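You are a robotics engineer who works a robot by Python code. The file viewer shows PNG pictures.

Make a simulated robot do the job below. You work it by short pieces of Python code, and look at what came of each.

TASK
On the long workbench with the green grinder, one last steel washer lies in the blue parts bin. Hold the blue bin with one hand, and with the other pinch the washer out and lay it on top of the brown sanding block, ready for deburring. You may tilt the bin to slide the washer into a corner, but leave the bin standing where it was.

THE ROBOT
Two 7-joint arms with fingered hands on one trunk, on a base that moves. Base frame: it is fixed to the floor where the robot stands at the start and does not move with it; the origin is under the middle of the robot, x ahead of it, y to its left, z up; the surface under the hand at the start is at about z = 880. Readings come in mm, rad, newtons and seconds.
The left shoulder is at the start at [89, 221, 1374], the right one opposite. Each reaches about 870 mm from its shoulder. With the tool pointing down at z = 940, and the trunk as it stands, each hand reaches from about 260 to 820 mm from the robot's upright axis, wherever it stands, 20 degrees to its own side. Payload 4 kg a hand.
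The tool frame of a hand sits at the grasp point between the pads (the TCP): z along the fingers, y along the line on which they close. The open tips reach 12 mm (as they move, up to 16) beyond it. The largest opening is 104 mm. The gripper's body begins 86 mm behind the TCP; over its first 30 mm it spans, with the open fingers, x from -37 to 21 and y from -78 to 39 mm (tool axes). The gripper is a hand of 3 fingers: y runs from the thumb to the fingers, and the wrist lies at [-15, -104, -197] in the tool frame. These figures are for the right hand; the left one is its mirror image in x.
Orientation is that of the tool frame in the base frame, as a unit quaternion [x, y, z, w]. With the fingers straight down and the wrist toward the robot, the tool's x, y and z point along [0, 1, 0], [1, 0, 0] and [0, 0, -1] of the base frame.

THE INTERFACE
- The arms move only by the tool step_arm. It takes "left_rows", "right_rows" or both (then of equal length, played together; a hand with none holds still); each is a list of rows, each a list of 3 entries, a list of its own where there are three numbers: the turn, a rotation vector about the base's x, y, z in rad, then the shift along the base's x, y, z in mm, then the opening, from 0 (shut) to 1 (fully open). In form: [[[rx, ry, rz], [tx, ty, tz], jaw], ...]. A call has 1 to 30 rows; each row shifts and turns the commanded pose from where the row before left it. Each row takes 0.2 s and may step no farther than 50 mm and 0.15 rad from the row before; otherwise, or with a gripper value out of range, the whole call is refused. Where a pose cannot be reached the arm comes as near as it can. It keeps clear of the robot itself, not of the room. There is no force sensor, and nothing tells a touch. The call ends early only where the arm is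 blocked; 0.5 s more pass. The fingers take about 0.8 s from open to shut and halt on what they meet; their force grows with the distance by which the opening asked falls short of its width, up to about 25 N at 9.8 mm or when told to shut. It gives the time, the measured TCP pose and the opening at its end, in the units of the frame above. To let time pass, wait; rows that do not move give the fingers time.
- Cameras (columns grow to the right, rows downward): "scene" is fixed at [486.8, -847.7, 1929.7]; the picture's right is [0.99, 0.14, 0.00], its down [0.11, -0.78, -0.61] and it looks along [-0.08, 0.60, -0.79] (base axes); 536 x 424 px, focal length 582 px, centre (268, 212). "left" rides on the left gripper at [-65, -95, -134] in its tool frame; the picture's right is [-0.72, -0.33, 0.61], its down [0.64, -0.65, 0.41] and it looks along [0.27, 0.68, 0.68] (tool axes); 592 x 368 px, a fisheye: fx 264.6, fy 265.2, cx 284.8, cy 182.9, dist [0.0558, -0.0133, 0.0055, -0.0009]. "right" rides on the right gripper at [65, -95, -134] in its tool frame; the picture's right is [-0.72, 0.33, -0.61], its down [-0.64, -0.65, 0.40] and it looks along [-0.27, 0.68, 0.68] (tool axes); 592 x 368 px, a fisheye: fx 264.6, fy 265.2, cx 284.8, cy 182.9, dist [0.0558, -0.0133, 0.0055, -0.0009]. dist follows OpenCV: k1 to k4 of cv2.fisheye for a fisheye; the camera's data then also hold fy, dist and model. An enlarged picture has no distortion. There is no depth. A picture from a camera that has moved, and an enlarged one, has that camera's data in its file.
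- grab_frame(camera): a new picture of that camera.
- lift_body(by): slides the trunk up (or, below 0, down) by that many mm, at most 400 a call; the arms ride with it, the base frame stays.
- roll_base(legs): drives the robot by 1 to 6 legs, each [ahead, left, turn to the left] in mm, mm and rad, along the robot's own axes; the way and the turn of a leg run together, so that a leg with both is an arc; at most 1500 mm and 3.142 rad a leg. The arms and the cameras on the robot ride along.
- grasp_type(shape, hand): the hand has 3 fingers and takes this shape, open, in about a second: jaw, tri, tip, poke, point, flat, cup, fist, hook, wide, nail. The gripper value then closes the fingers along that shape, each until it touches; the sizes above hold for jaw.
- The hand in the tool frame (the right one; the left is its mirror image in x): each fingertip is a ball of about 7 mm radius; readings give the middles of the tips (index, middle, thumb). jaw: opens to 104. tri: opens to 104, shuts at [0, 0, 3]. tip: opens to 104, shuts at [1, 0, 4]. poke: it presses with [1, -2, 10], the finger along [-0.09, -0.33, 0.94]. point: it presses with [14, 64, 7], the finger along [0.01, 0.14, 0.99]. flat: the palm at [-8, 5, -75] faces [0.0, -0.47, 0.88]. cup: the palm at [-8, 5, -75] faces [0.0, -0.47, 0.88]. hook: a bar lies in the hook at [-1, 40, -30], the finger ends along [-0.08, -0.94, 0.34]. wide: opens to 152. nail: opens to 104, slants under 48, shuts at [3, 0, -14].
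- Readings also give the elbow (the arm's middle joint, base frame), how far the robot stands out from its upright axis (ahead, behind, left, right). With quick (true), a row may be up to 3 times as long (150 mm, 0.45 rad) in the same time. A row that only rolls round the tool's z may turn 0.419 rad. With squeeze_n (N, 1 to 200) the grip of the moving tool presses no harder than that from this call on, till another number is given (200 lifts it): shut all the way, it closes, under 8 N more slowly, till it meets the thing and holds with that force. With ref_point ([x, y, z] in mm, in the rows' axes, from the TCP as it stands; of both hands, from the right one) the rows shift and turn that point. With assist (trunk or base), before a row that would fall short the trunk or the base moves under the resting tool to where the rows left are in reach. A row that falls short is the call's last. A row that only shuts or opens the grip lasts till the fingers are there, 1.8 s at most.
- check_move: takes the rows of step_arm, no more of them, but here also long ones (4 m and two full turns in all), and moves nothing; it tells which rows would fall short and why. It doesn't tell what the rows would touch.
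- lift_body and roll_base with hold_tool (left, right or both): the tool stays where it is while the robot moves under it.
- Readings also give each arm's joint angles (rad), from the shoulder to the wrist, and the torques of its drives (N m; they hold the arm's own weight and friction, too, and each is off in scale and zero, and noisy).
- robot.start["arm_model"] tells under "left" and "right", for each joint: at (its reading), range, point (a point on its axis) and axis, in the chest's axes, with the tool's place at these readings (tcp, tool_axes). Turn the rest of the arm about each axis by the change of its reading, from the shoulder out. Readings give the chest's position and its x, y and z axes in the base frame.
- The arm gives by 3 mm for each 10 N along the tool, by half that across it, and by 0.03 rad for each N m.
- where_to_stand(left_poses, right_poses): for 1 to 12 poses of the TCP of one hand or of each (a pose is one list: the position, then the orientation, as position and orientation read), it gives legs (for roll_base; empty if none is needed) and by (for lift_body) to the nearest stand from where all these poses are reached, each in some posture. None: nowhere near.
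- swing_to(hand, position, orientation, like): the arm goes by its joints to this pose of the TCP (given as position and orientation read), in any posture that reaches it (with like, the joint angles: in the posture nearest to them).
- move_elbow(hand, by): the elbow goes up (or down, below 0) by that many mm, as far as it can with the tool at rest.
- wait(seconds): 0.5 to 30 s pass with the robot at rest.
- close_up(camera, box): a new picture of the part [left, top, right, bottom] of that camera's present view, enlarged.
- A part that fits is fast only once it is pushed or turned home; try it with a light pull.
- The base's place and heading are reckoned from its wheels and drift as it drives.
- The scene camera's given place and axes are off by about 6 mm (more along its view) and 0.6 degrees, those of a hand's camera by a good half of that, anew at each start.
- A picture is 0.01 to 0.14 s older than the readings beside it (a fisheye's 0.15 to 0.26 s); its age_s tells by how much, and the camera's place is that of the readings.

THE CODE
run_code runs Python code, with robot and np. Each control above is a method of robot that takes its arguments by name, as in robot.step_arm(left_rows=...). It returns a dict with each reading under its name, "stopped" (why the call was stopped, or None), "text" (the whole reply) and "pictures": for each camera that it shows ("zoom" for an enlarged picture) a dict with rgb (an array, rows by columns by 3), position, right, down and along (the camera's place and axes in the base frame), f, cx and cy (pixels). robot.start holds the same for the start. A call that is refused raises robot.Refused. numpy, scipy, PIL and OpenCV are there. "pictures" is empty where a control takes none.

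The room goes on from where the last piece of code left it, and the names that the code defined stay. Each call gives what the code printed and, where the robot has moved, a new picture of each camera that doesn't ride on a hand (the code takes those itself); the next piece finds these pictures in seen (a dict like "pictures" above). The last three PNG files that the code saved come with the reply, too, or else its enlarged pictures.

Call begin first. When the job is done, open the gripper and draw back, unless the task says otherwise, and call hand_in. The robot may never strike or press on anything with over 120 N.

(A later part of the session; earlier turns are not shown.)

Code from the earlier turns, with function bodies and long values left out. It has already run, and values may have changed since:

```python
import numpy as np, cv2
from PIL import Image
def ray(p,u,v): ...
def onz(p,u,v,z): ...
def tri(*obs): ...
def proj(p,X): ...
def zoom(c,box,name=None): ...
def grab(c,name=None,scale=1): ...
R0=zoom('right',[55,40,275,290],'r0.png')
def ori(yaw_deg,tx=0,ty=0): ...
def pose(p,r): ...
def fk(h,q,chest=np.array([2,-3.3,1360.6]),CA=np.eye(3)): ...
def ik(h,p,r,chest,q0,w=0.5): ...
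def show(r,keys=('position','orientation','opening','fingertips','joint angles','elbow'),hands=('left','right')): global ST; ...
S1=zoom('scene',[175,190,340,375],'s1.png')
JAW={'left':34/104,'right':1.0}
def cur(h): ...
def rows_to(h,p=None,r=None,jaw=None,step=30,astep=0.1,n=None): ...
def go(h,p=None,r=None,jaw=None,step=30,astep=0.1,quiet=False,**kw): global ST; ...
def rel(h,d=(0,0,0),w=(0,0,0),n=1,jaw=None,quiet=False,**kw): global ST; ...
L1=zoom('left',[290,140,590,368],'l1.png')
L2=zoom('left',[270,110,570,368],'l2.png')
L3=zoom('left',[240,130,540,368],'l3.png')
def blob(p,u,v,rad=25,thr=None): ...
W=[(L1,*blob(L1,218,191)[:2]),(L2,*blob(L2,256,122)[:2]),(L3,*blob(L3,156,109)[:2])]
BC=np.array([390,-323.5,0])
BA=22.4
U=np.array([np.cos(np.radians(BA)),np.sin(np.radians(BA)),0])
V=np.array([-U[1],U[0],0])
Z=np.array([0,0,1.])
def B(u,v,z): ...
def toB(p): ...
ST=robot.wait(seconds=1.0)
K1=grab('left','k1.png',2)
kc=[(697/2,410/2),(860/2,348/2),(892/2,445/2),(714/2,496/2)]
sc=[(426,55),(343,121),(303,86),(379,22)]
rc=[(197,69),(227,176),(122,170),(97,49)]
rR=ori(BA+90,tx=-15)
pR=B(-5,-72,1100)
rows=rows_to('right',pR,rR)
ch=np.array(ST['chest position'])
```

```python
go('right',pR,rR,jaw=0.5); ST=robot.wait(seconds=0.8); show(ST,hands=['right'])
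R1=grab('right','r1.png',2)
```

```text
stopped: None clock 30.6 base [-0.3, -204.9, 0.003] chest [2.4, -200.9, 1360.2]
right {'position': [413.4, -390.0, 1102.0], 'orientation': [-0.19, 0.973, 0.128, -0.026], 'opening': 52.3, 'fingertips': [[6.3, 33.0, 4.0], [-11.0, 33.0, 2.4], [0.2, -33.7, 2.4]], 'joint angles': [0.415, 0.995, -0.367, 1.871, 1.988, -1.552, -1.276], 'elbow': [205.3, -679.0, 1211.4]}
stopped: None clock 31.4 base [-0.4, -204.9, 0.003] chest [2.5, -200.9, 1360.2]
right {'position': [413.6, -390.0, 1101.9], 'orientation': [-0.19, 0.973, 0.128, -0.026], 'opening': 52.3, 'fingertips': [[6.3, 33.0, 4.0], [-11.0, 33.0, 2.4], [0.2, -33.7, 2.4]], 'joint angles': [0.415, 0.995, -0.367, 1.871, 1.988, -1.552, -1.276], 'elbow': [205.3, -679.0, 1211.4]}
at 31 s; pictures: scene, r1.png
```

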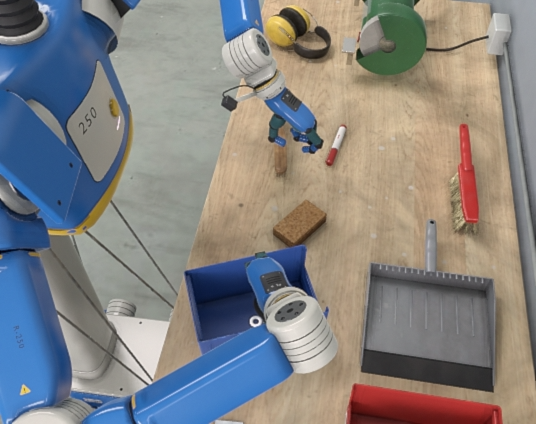

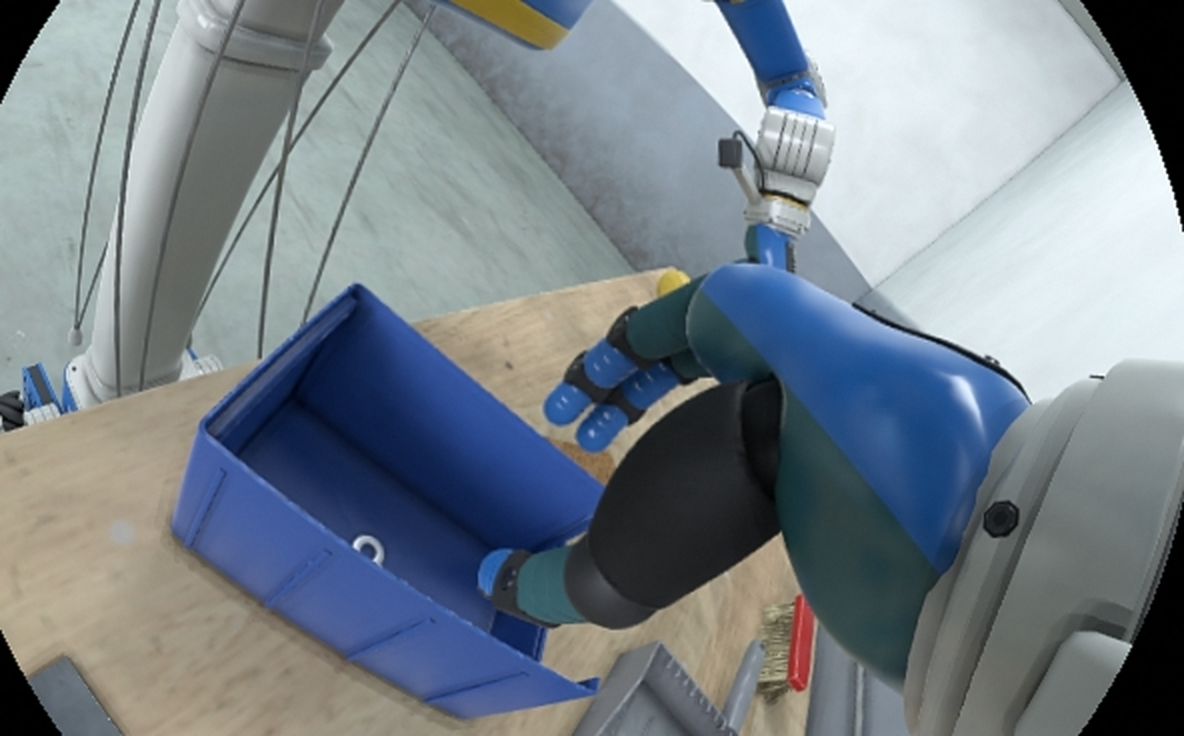

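```python
def overlay(p,name,lines=(),pts=(),scale=2):
    im=cv2.resize(p['rgb'],None,fx=scale,fy=scale,interpolation=cv2.INTER_CUBIC).copy()
    f=lambda X: tuple(int(round(c)) for c in (proj(p,X)+0.5)*scale-0.5)
    for a,b in lines:
        Q=[f(np.array(a)+(np.array(b)-np.array(a))*t) for t in np.linspace(0,1,21)]
        for i in range(0,20): cv2.line(im,Q[i],Q[i+1],(255,255,0),1)
    for X in pts: cv2.drawMarker(im,f(X),(255,0,0),cv2.MARKER_CROSS,10,1)
    Image.fromarray(im).save(name)
def tips(h):
    p,r=cur(h); return p+r.apply(np.array(ST[h+'_fingertips']))
rim=[B(-114,71,1002),B(-114,-71,1002),B(114,-71,1002),B(114,71,1002)]
RIM=[(rim[0],rim[1]),(rim[1],rim[2]),(rim[3],rim[0])]
go('right',B(-5,-70,1025),rR); ST=robot.wait(seconds=0.6)
R2=grab('right'); overlay(R2,'r2.png',RIM,list(tips('right'))+[[391.6,-324.3,885.7]])
print([toB(t) for t in tips('right')])
print(tri((R2,*blob(R2,*proj(R2,[391.6,-324.3,885.7]),rad=12)[:2]),*W))
```

```text
stopped: None clock 33.1 base [-0.4, -204.9, 0.003] chest [2.6, -200.9, 1360.6]
right {'position': [409.8, -390.5, 1023.6], 'orientation': [-0.195, 0.972, 0.128, -0.025], 'opening': 52.3, 'fingertips': [[6.3, 33.0, 4.0], [-11.0, 33.0, 2.4], [0.2, -33.7, 2.4]], 'joint angles': [0.342, 0.932, -0.454, 1.775, 1.885, -1.497, -1.438], 'elbow': [191.5, -665.4, 1185.0]}
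[array([ -14.083,  -36.772, 1028.463]), array([   3.217,  -37.102, 1030.031]), array([  -7.648, -101.586, 1012.766])]
(array([ 394.011, -324.524,  879.631]), [2.1, 2.1, 1.3, 0.4])
at 34 s; pictures: scene, r2.png
```

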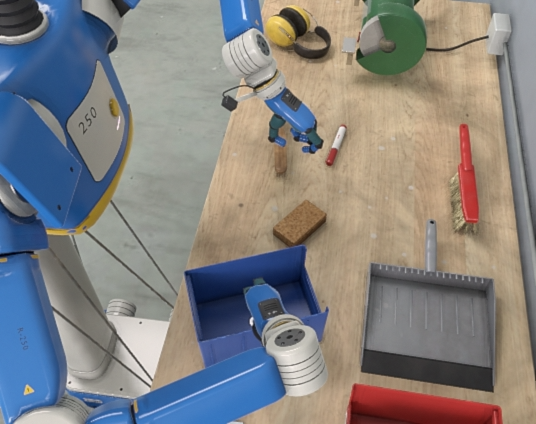

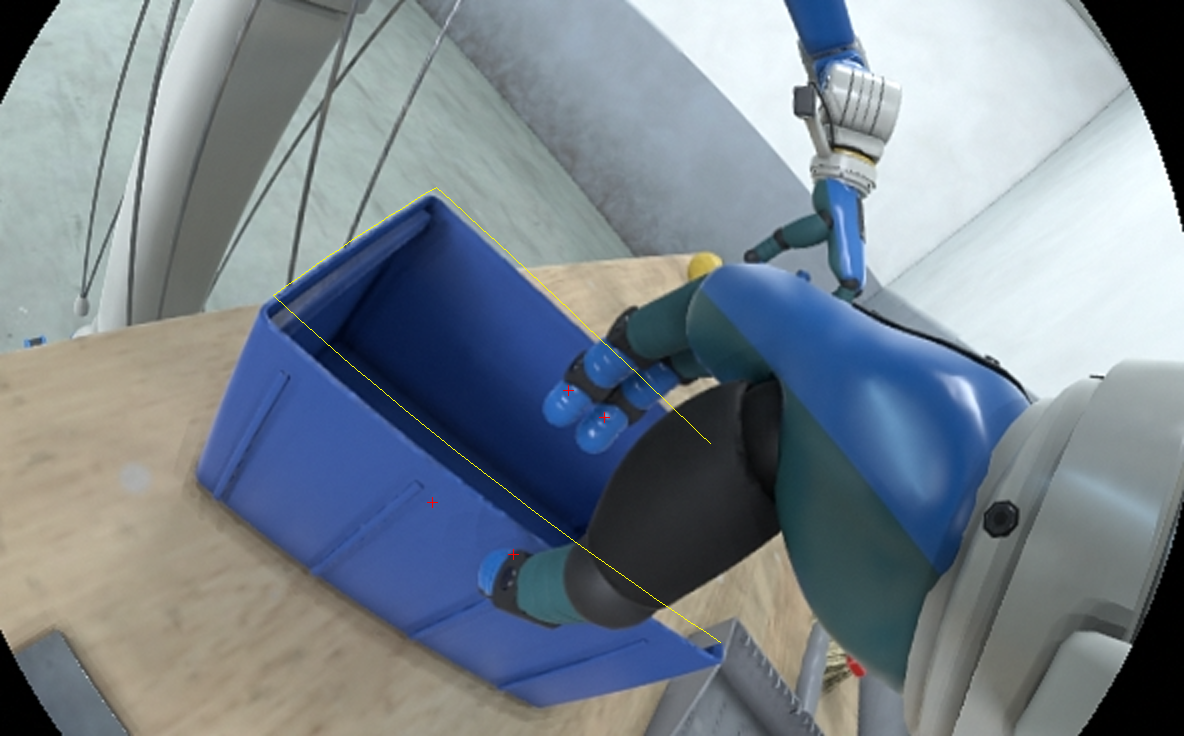

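```python
go('right',B(-3,-71,978),rR,step=12); 
R3=grab('right'); overlay(R3,'r3.png',RIM,list(tips('right')))
rel('right',jaw=0.25,n=2,quiet=True)
rel('right',jaw=0.0,squeeze_n=7)
ST=robot.wait(seconds=0.6); show(ST,hands=['right'])
print([toB(t) for t in tips('right')])
R4=grab('right'); overlay(R4,'r4.png',RIM,list(tips('right')))
S2=zoom('scene',[175,190,340,375],'s2.png')
```

```text
stopped: None clock 35.0 base [-0.4, -204.9, 0.003] chest [2.9, -200.8, 1360.6]
right {'position': [414.9, -390.9, 979.3], 'orientation': [-0.191, 0.973, 0.129, -0.025], 'opening': 52.3, 'fingertips': [[6.3, 33.0, 4.0], [-11.0, 33.0, 2.4], [0.2, -33.7, 2.4]], 'joint angles': [0.332, 0.876, -0.496, 1.672, 1.834, -1.48, -1.527], 'elbow': [190.8, -654.2, 1170.1]}
stopped: None clock 38.3 base [-0.4, -204.9, 0.003] chest [2.9, -201.2, 1360.6]
right {'position': [415.6, -393.5, 980.9], 'orientation': [-0.191, 0.973, 0.128, -0.024], 'opening': 1.3, 'fingertips': [[6.6, 5.6, 3.4], [-10.9, 5.8, 3.8], [0.3, -8.9, 2.6]], 'joint angles': [0.33, 0.878, -0.496, 1.674, 1.833, -1.478, -1.527], 'elbow': [189.8, -655.1, 1169.4]}
stopped: None clock 38.9 base [-0.4, -204.9, 0.003] chest [2.7, -201.0, 1360.6]
right {'position': [415.3, -393.3, 980.9], 'orientation': [-0.192, 0.973, 0.128, -0.025], 'opening': 1.8, 'fingertips': [[4.7, 5.0, 3.4], [-11.3, 5.4, 3.3], [0.3, -8.9, 2.6]], 'joint angles': [0.33, 0.878, -0.496, 1.674, 1.833, -1.478, -1.527], 'elbow': [189.8, -655.1, 1169.4]}
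[array([ -7.899, -68.459, 978.906]), array([  8.102, -68.12 , 979.114]), array([ -3.516, -82.099, 976.087])]
at 39 s; pictures: scene, r3.png, r4.png, s2.png
```

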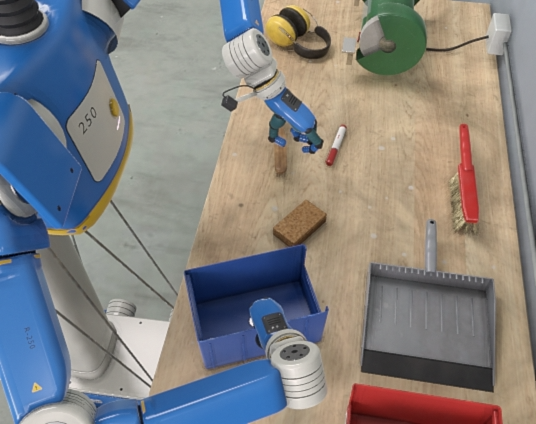

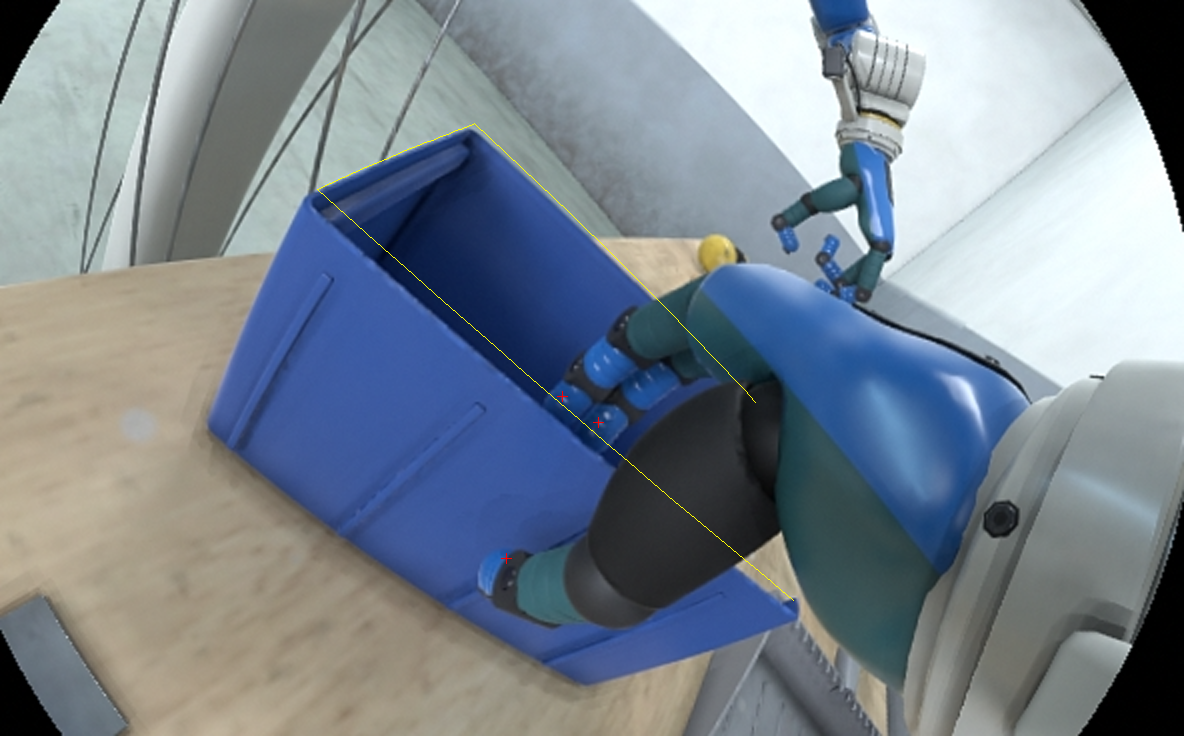

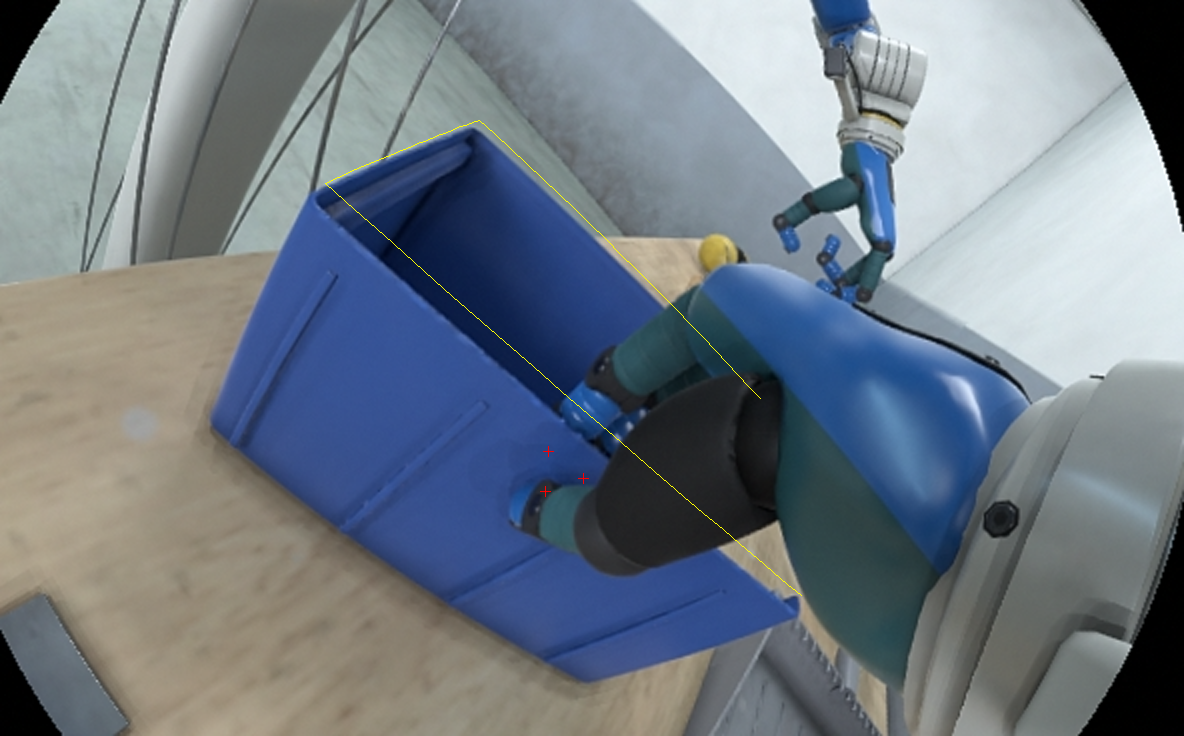

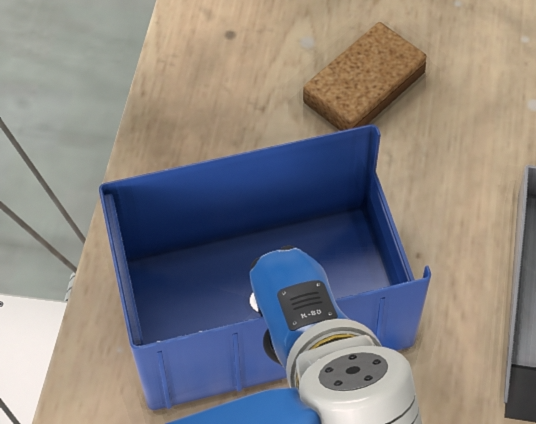

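```python
ST=robot.grasp_type(shape='poke',hand='left'); show(ST,hands=['left'])
JAW['left']=1.0
rL=ori(BA-10)
rows=rows_to('left',B(5,20,1060),rL)
print(robot.check_move(left_rows=rows)['text'])
for z in (1060,980,895):
    q,e,P=ik('left',B(5,10,z),rL,ch,np.array(ST['left_joint angles'])); print(q,e,P[3],P[5])
zoom('scene',[200,60,350,190],'a.png'); grab('left','b.png',2);
```

```text
stopped: None clock 40.5 base [-0.4, -204.9, 0.003] chest [2.6, -201.0, 1360.6]
left {'position': [429.1, -18.5, 1059.0], 'orientation': [0.792, 0.611, 0.0, 0.0], 'opening': 0.3, 'fingertips': [[-1.8, 7.0, 5.0], [8.7, -4.3, -42.4], [-11.3, 2.4, -36.8]], 'joint angles': [0.831, 1.381, -1.218, 2.466, 0.564, -1.075, 1.281], 'elbow': [223.8, 312.5, 1343.5]}
every row is in reach
left fingertips at the last pose, as now bent (base frame): [[393.0, -306.0, 1055.0], [381.0, -297.0, 1102.0], [391.0, -315.0, 1097.0]]
[ 1.218  0.171 -1.405  1.932  0.626 -1.957  2.062] 0.0032168943760085326 [ 383.77   -13.982 1256.33 ] [ 285.524 -319.966 1257.172]
[ 0.895  0.121 -1.396  1.807  0.262 -1.905  1.858] 0.002432428455971169 [ 329.573   -1.907 1164.09 ] [ 285.524 -319.975 1177.171]
[ 0.755  0.092 -1.467  1.612  0.113 -1.719  1.847] 0.0026091932112330737 [ 295.302   -0.848 1128.788] [ 285.524 -319.975 1092.172]
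at 41 s; pictures: scene, a.png, b.png
```

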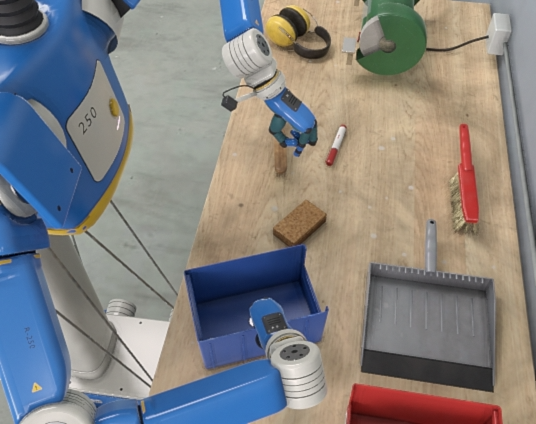

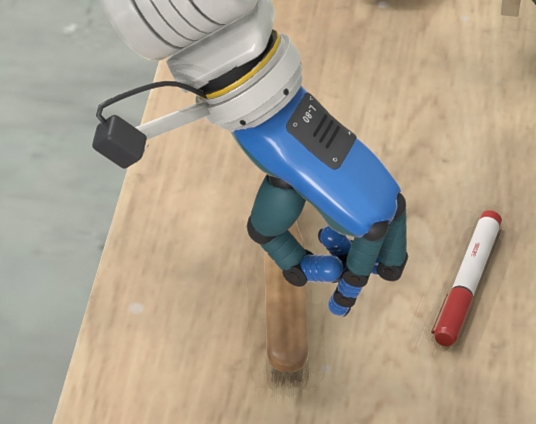

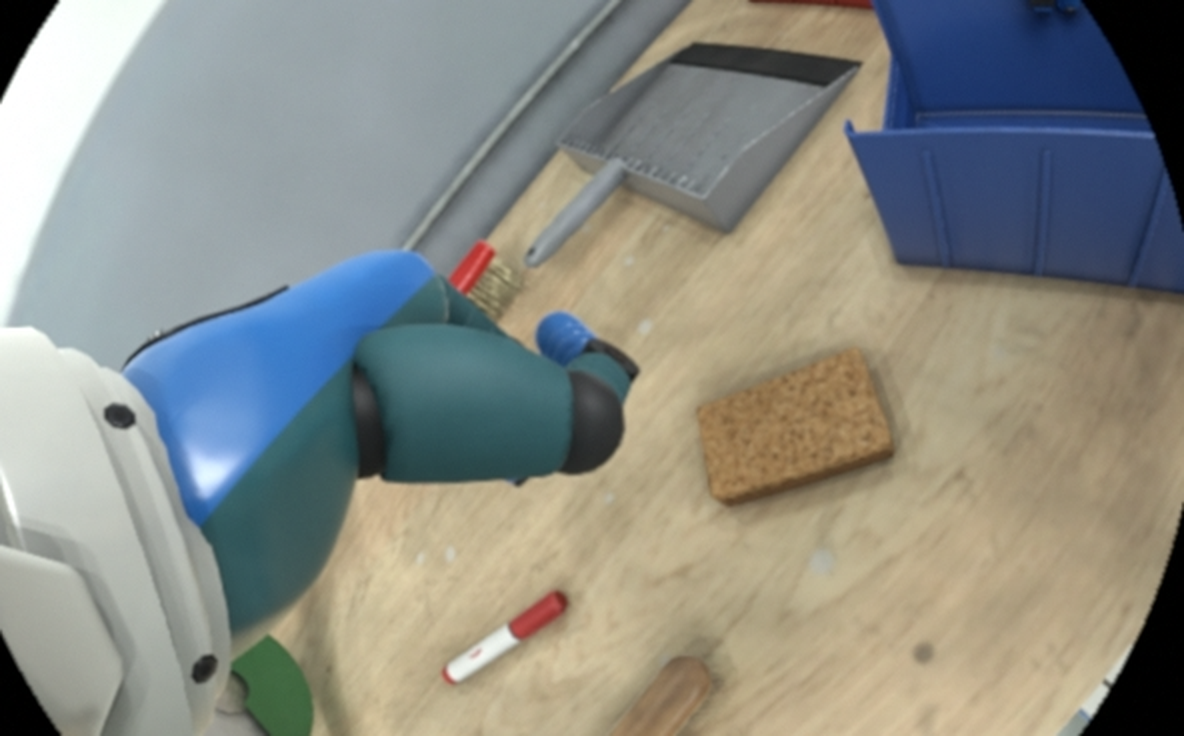

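```python
ST=robot.grasp_type(shape='tip',hand='left')
rel('left',jaw=2/104); ST=robot.wait(seconds=0.5); show(ST,hands=['left'])
zoom('scene',[200,60,350,190],'a.png'); p=grab('left'); overlay(p,'b.png',(),list(tips('left')))
```

```text
stopped: None clock 47.8 base [-0.4, -204.9, 0.003] chest [2.7, -200.8, 1360.6]
left {'position': [428.7, -20.5, 1056.5], 'orientation': [0.792, 0.611, 0.0, 0.0], 'opening': 0.0, 'fingertips': [[-0.6, 7.9, 5.2], [8.8, -4.9, -46.3], [-0.6, -4.7, 4.0]], 'joint angles': [0.833, 1.374, -1.218, 2.464, 0.564, -1.079, 1.281], 'elbow': [221.1, 310.4, 1339.8]}
stopped: None clock 48.3 base [-0.4, -204.9, 0.003] chest [2.6, -200.8, 1360.6]
left {'position': [428.6, -20.5, 1056.6], 'orientation': [0.792, 0.611, 0.0, 0.0], 'opening': 0.0, 'fingertips': [[-1.7, 6.3, 3.5], [9.3, -3.2, -50.8], [2.3, -1.5, 2.1]], 'joint angles': [0.833, 1.374, -1.218, 2.464, 0.564, -1.079, 1.281], 'elbow': [221.1, 310.4, 1339.8]}
at 48 s; pictures: scene, a.png, b.png
```

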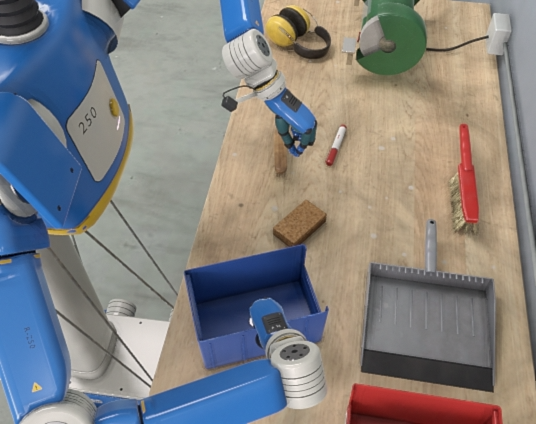

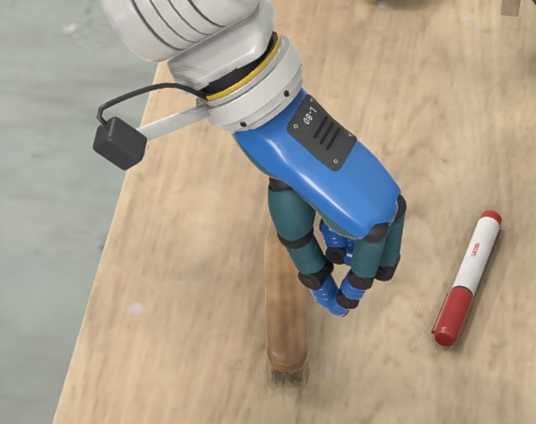

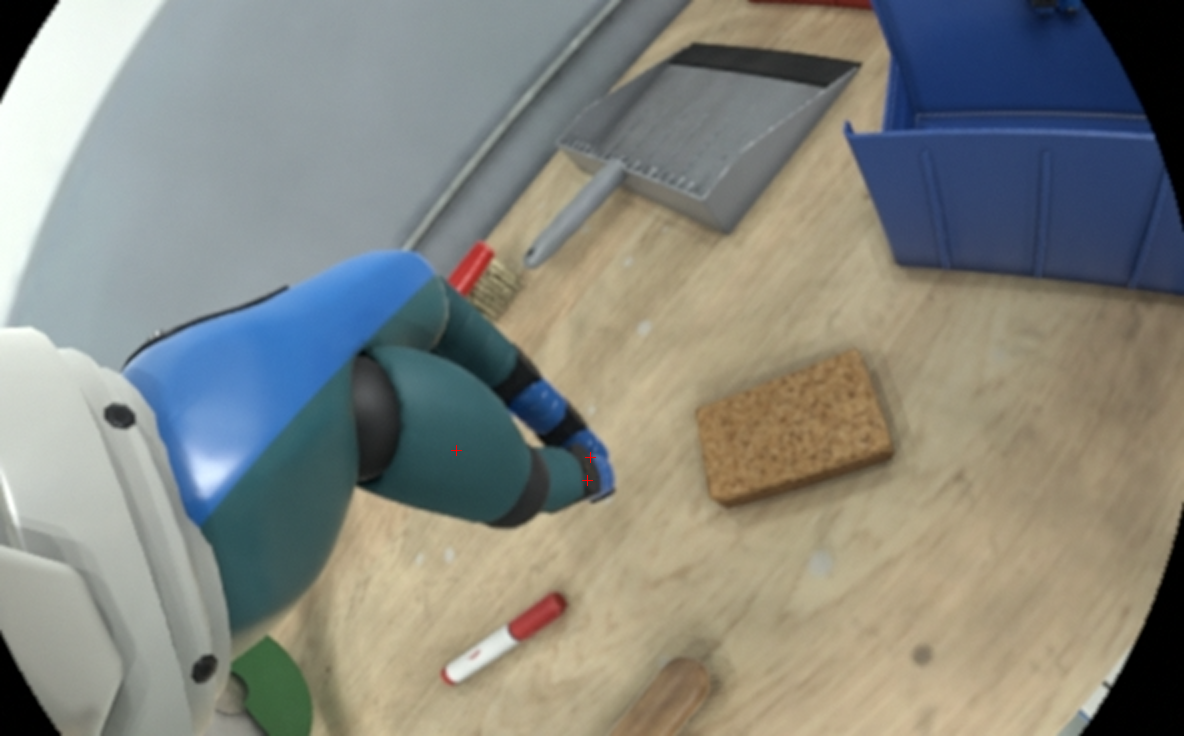

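```python
rel('left',jaw=4/104,quiet=True)
go('left',B(10,20,1060),rL); ST=robot.wait(seconds=0.8); show(ST,hands=['left'])
WP=np.array([391.6,-324.3,885.7])
p=grab('left'); overlay(p,'b.png',RIM,list(tips('left'))+[WP])
zoom('scene',[150,150,350,375],'a.png'); grab('right','c.png',2);
```

```text
stopped: None clock 51.8 base [-0.4, -204.8, 0.003] chest [2.9, -202.7, 1361.4]
left {'position': [392.1, -304.8, 1061.9], 'orientation': [0.629, 0.777, 0.0, -0.001], 'opening': 2.6, 'fingertips': [[-1.2, 8.7, 3.5], [8.9, -3.7, -46.0], [-0.4, -8.9, 2.7]], 'joint angles': [1.196, 0.204, -1.382, 1.986, 0.611, -1.984, 2.044], 'elbow': [381.6, -5.3, 1252.5]}
stopped: None clock 52.6 base [-0.4, -204.9, 0.003] chest [2.9, -202.3, 1361.4]
left {'position': [391.6, -305.0, 1062.5], 'orientation': [0.63, 0.777, 0.0, -0.001], 'opening': 2.6, 'fingertips': [[-1.2, 8.7, 3.5], [8.9, -3.7, -46.0], [-0.4, -8.9, 2.7]], 'joint angles': [1.196, 0.201, -1.384, 1.983, 0.609, -1.983, 2.042], 'elbow': [384.0, -6.0, 1250.1]}
at 53 s; pictures: scene, b.png, a.png, c.png
```

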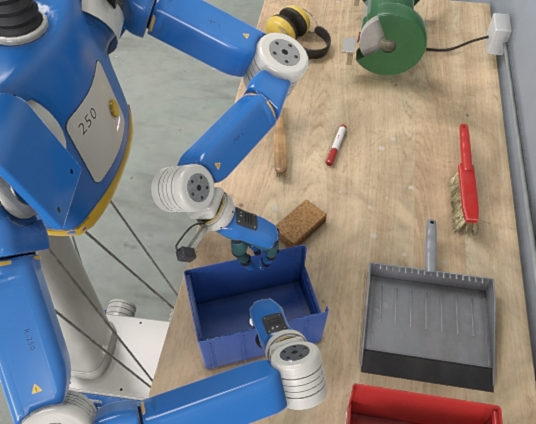

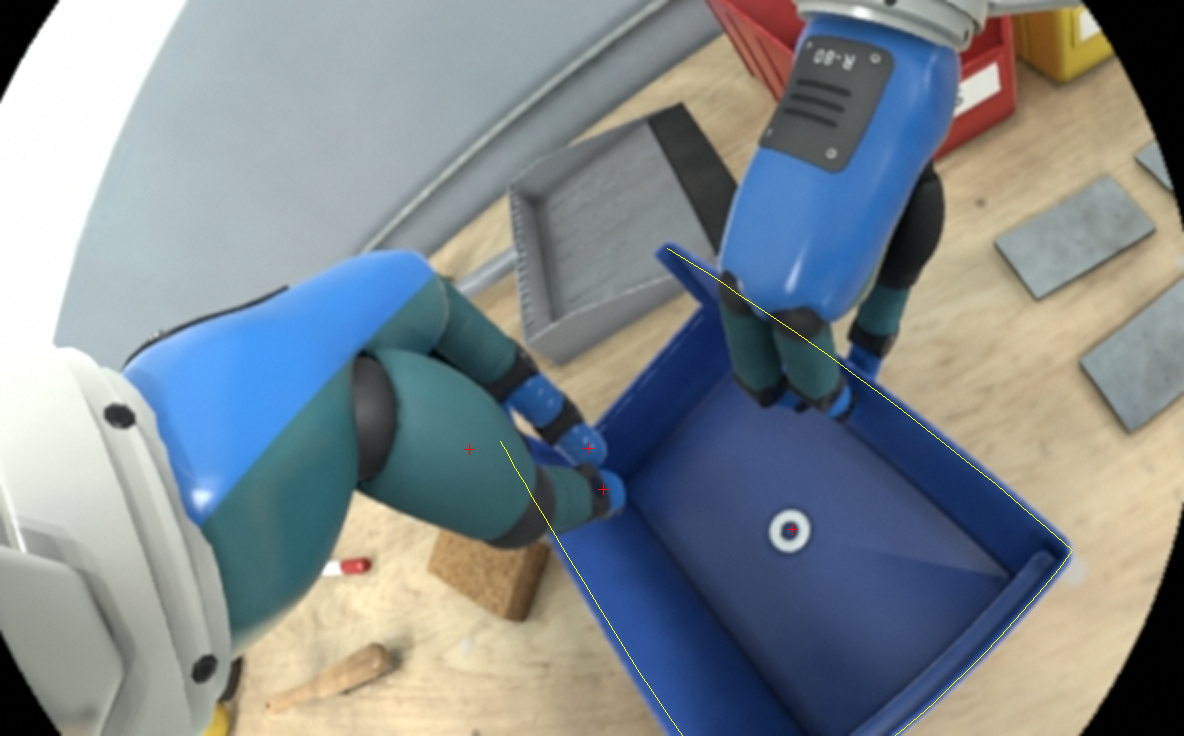

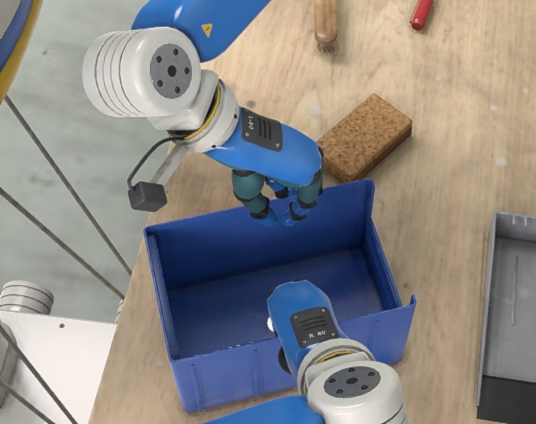

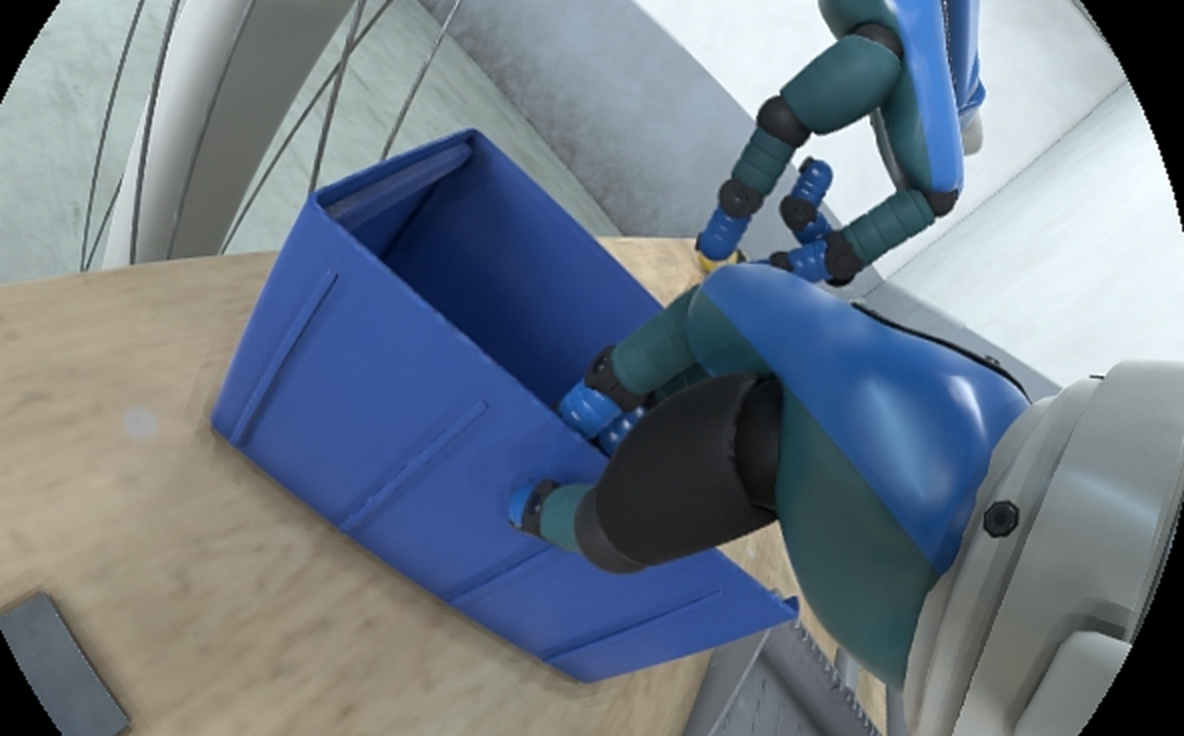

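```python
go('left',B(8,15,960),rL,step=20); ST=robot.wait(seconds=0.6)
p=grab('left'); W.append((p,*blob(p,*proj(p,WP),rad=22)[:2]))
go('left',B(2,3,925),rL,step=12); ST=robot.wait(seconds=0.6); show(ST)
p=grab('left'); overlay(p,'b.png',RIM,list(tips('left'))+[WP])
zoom('scene',[150,190,350,375],'a.png'); grab('right','c.png',2);
print(tri(*W))
```

```text
stopped: None clock 54.7 base [-0.4, -204.9, 0.003] chest [2.9, -202.6, 1361.0]
left {'position': [392.7, -302.9, 958.9], 'orientation': [0.625, 0.78, 0.001, -0.002], 'opening': 2.6, 'fingertips': [[-1.2, 8.7, 3.5], [8.9, -3.7, -46.0], [-0.4, -8.9, 2.7]], 'joint angles': [1.185, 0.168, -1.648, 1.819, 0.557, -1.745, 2.187], 'elbow': [380.1, -11.2, 1237.1]}
stopped: None clock 56.6 base [-0.4, -204.9, 0.003] chest [2.9, -202.7, 1361.8]
left {'position': [389.6, -321.2, 925.1], 'orientation': [0.628, 0.778, 0.001, 0.003], 'opening': 2.6, 'fingertips': [[-1.2, 8.7, 3.5], [8.9, -3.7, -46.0], [-0.4, -8.9, 2.7]], 'joint angles': [1.15, 0.087, -1.702, 1.688, 0.513, -1.679, 2.196], 'elbow': [369.0, -33.6, 1222.2]}
stopped: None clock 57.2 base [-0.4, -204.9, 0.003] chest [2.9, -202.7, 1361.8]
left {'position': [390.0, -320.7, 925.4], 'orientation': [0.628, 0.778, 0.001, 0.003], 'opening': 2.6, 'fingertips': [[-1.2, 8.7, 3.5], [8.9, -3.7, -46.0], [-0.4, -8.9, 2.7]], 'joint angles': [1.15, 0.089, -1.702, 1.689, 0.513, -1.681, 2.196], 'elbow': [367.0, -33.8, 1223.2]}
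right {'position': [415.5, -392.6, 980.9], 'orientation': [-0.192, 0.973, 0.128, -0.024], 'opening': 0.7, 'fingertips': [[6.6, 5.1, 2.9], [-9.9, 4.7, 3.7], [0.3, -9.2, 3.0]], 'joint angles': [0.332, 0.876, -0.497, 1.676, 1.831, -1.478, -1.525], 'elbow': [192.4, -654.7, 1169.1]}
(array([ 391.522, -324.32 ,  885.504]), [0.2, 0.2, 0.1, 0.3])
at 57 s; pictures: scene, b.png, a.png, c.png
```

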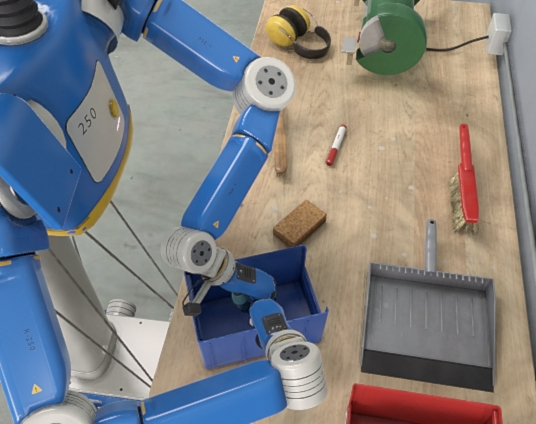

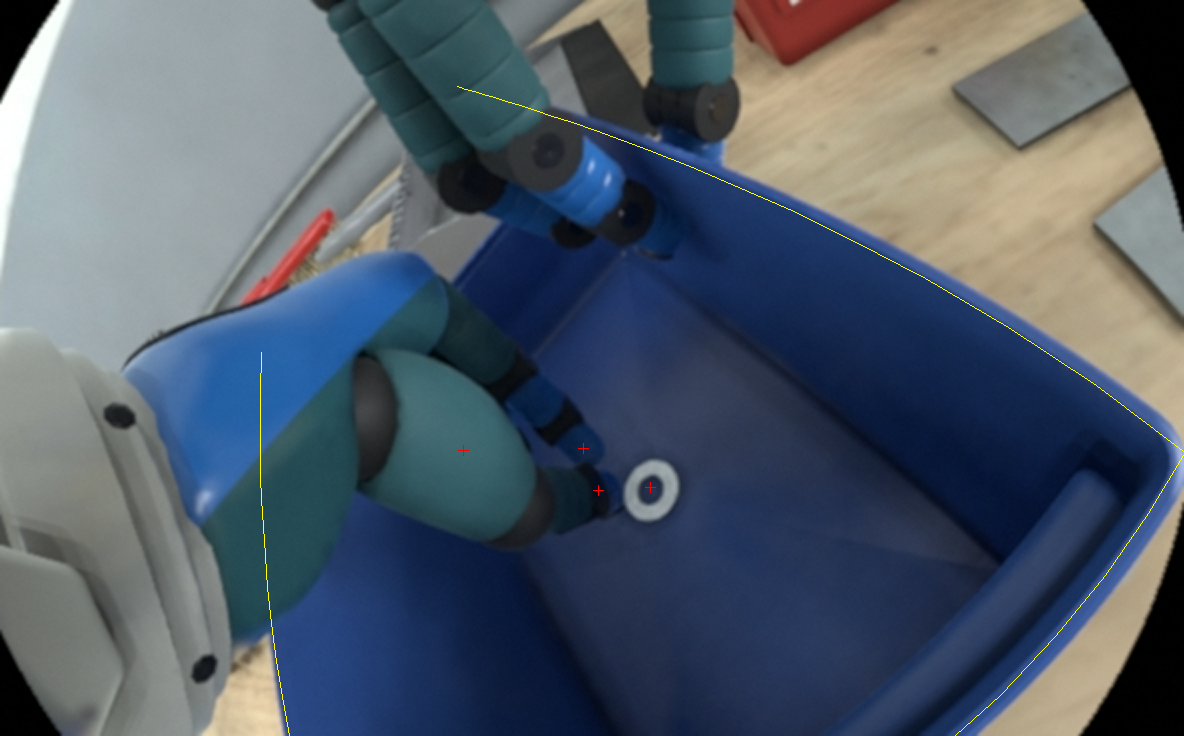

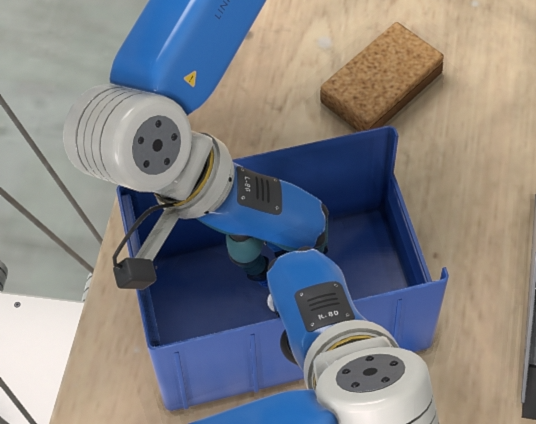

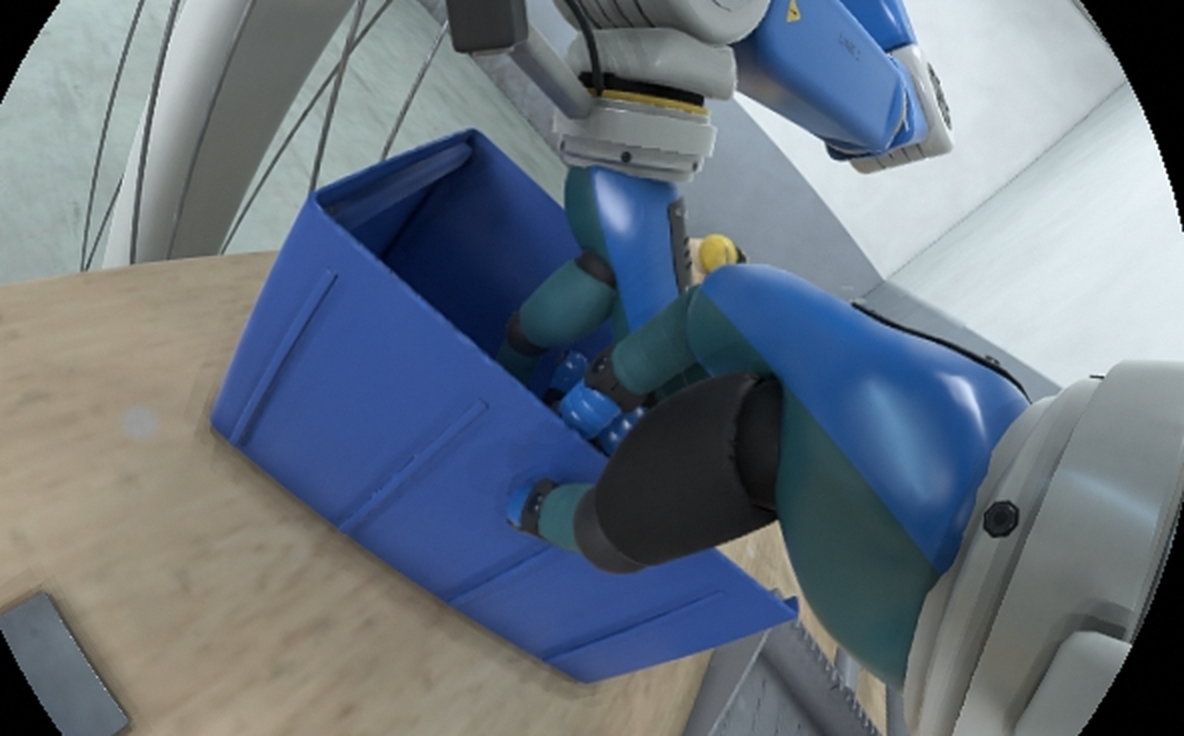

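```python
WP=np.array([391.5,-324.3,885.5])
go('left',[391.5,-323.5,904],rL,step=8,quiet=True)
def line(): print(ST['left_position'],ST['left_fingertips'][0],ST['left_fingertips'][2],ST['left_opening'],ST['left_joint torques'][:6],ST['stopped'])
line()
for i in range(5):
    rel('left',(0,0,-2),quiet=True); line()
p=grab('left'); overlay(p,'b.png',(),list(tips('left'))+[WP]); zoom('left',[250,190,370,290],'a.png'); grab('right','c.png',2);
```

```text
[392.0, -322.5, 904.6] [-1.2, 8.7, 3.5] [-0.4, -8.9, 2.7] 2.6 [11.47, 1.35, 2.52, 4.15, -0.42, -0.23] None
[391.8, -323.0, 903.4] [-1.2, 8.7, 3.5] [-0.4, -8.9, 2.7] 2.6 [10.53, 1.22, 1.98, 3.48, -0.42, -0.21] None
[391.1, -322.6, 901.8] [-1.2, 8.7, 3.5] [-0.4, -8.9, 2.7] 2.6 [10.85, 1.07, 2.29, 3.37, -0.43, -0.18] None
[392.0, -322.2, 899.1] [-1.2, 8.7, 3.5] [-0.4, -8.9, 2.7] 2.6 [11.2, 1.44, 2.36, 3.65, -0.38, -0.24] None
[390.8, -322.3, 896.6] [-1.2, 8.7, 3.5] [-0.2, -9.7, 2.9] 2.8 [9.89, 1.94, 1.84, 3.2, -0.11, 0.01] None
[391.0, -322.6, 896.3] [-1.2, 8.7, 3.5] [-0.4, -10.8, 2.4] 4.9 [9.03, 0.93, 0.71, 2.98, 0.17, 0.21] None
at 61 s; pictures: scene, b.png, a.png, c.png
```

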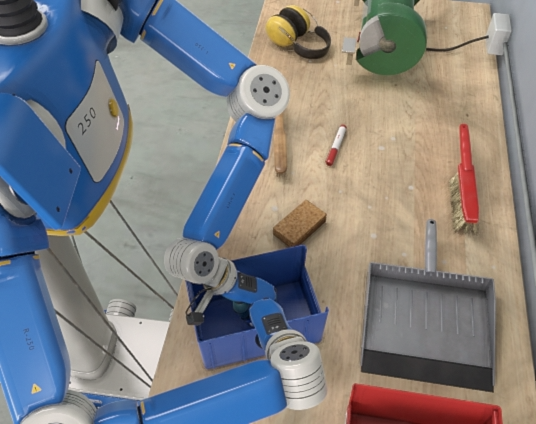

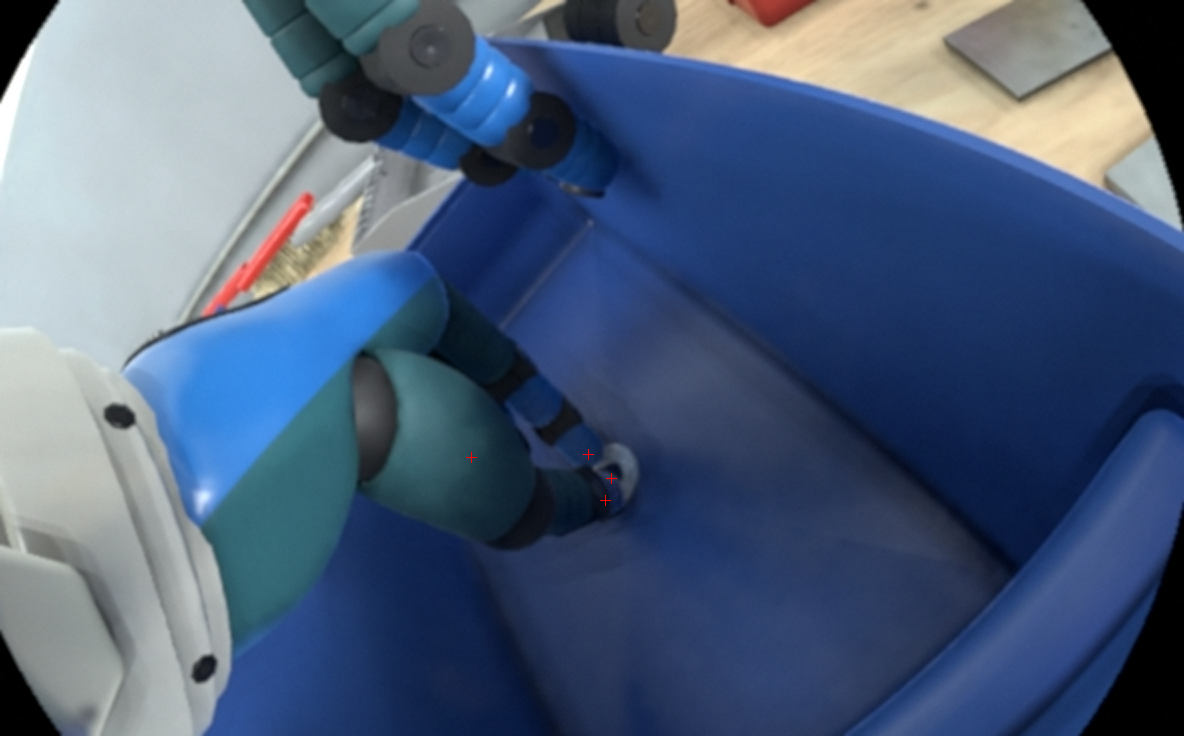

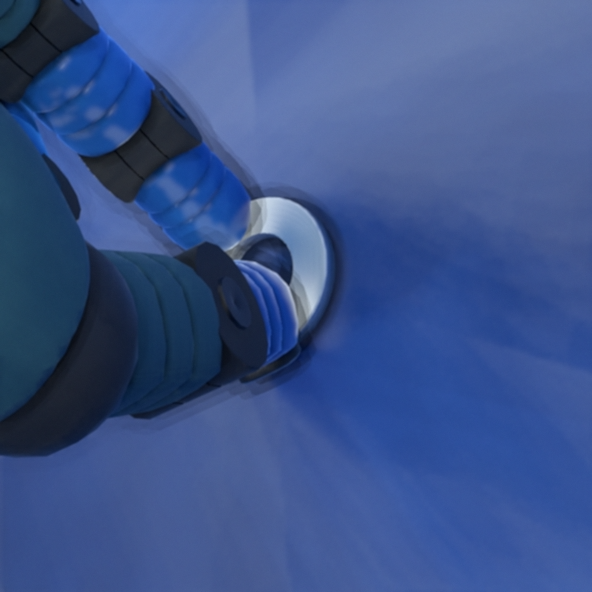

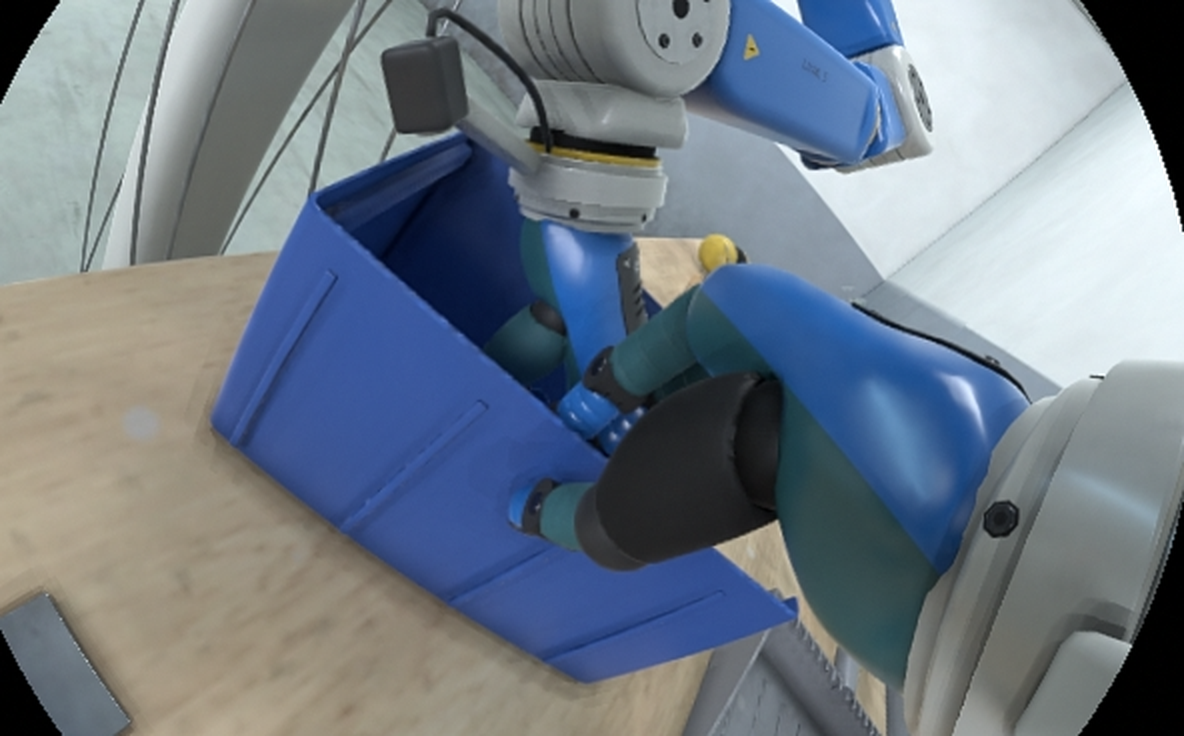

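```python
rel('left',U*15+V*1.5,n=4,quiet=True); line(); zoom('left',[250,190,370,290],'a.png')
rel('left',U*20+V*2.5,n=5,quiet=True); line(); zoom('left',[250,190,370,290],'c.png')
rel('left',(0,0,30),n=4,quiet=True); ST=robot.wait(seconds=0.6); show(ST)
p=grab('left'); overlay(p,'b.png',RIM,list(tips('left'))+[WP+U*35+V*4])
```

```text
[403.9, -316.3, 897.1] [-1.2, 8.7, 3.5] [0.2, -9.4, 4.7] 3.8 [10.58, 3.17, 1.3, 1.69, -0.11, -0.23] None
[420.4, -305.3, 897.0] [-1.2, 8.7, 3.5] [0.1, -10.4, 2.0] 5.3 [10.84, 2.65, 1.25, 2.13, 0.0, -0.26] None
stopped: None clock 65.6 base [-0.4, -204.9, 0.003] chest [1.5, -202.9, 1360.7]
left {'position': [422.2, -305.6, 924.5], 'orientation': [0.624, 0.781, 0.0, -0.002], 'opening': 4.9, 'fingertips': [[-1.2, 8.7, 3.5], [9.0, -3.4, -54.9], [0.1, -10.0, 3.0]], 'joint angles': [1.161, 0.155, -1.679, 1.672, 0.524, -1.618, 2.142], 'elbow': [374.8, -8.8, 1228.6]}
right {'position': [415.3, -392.6, 981.0], 'orientation': [-0.192, 0.973, 0.128, -0.025], 'opening': 0.1, 'fingertips': [[5.9, 5.4, 3.3], [-9.9, 4.7, 3.7], [0.3, -9.2, 3.0]], 'joint angles': [0.33, 0.878, -0.496, 1.676, 1.833, -1.478, -1.524], 'elbow': [190.7, -656.9, 1173.2]}
at 66 s; pictures: scene, a.png, c.png, b.png
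```

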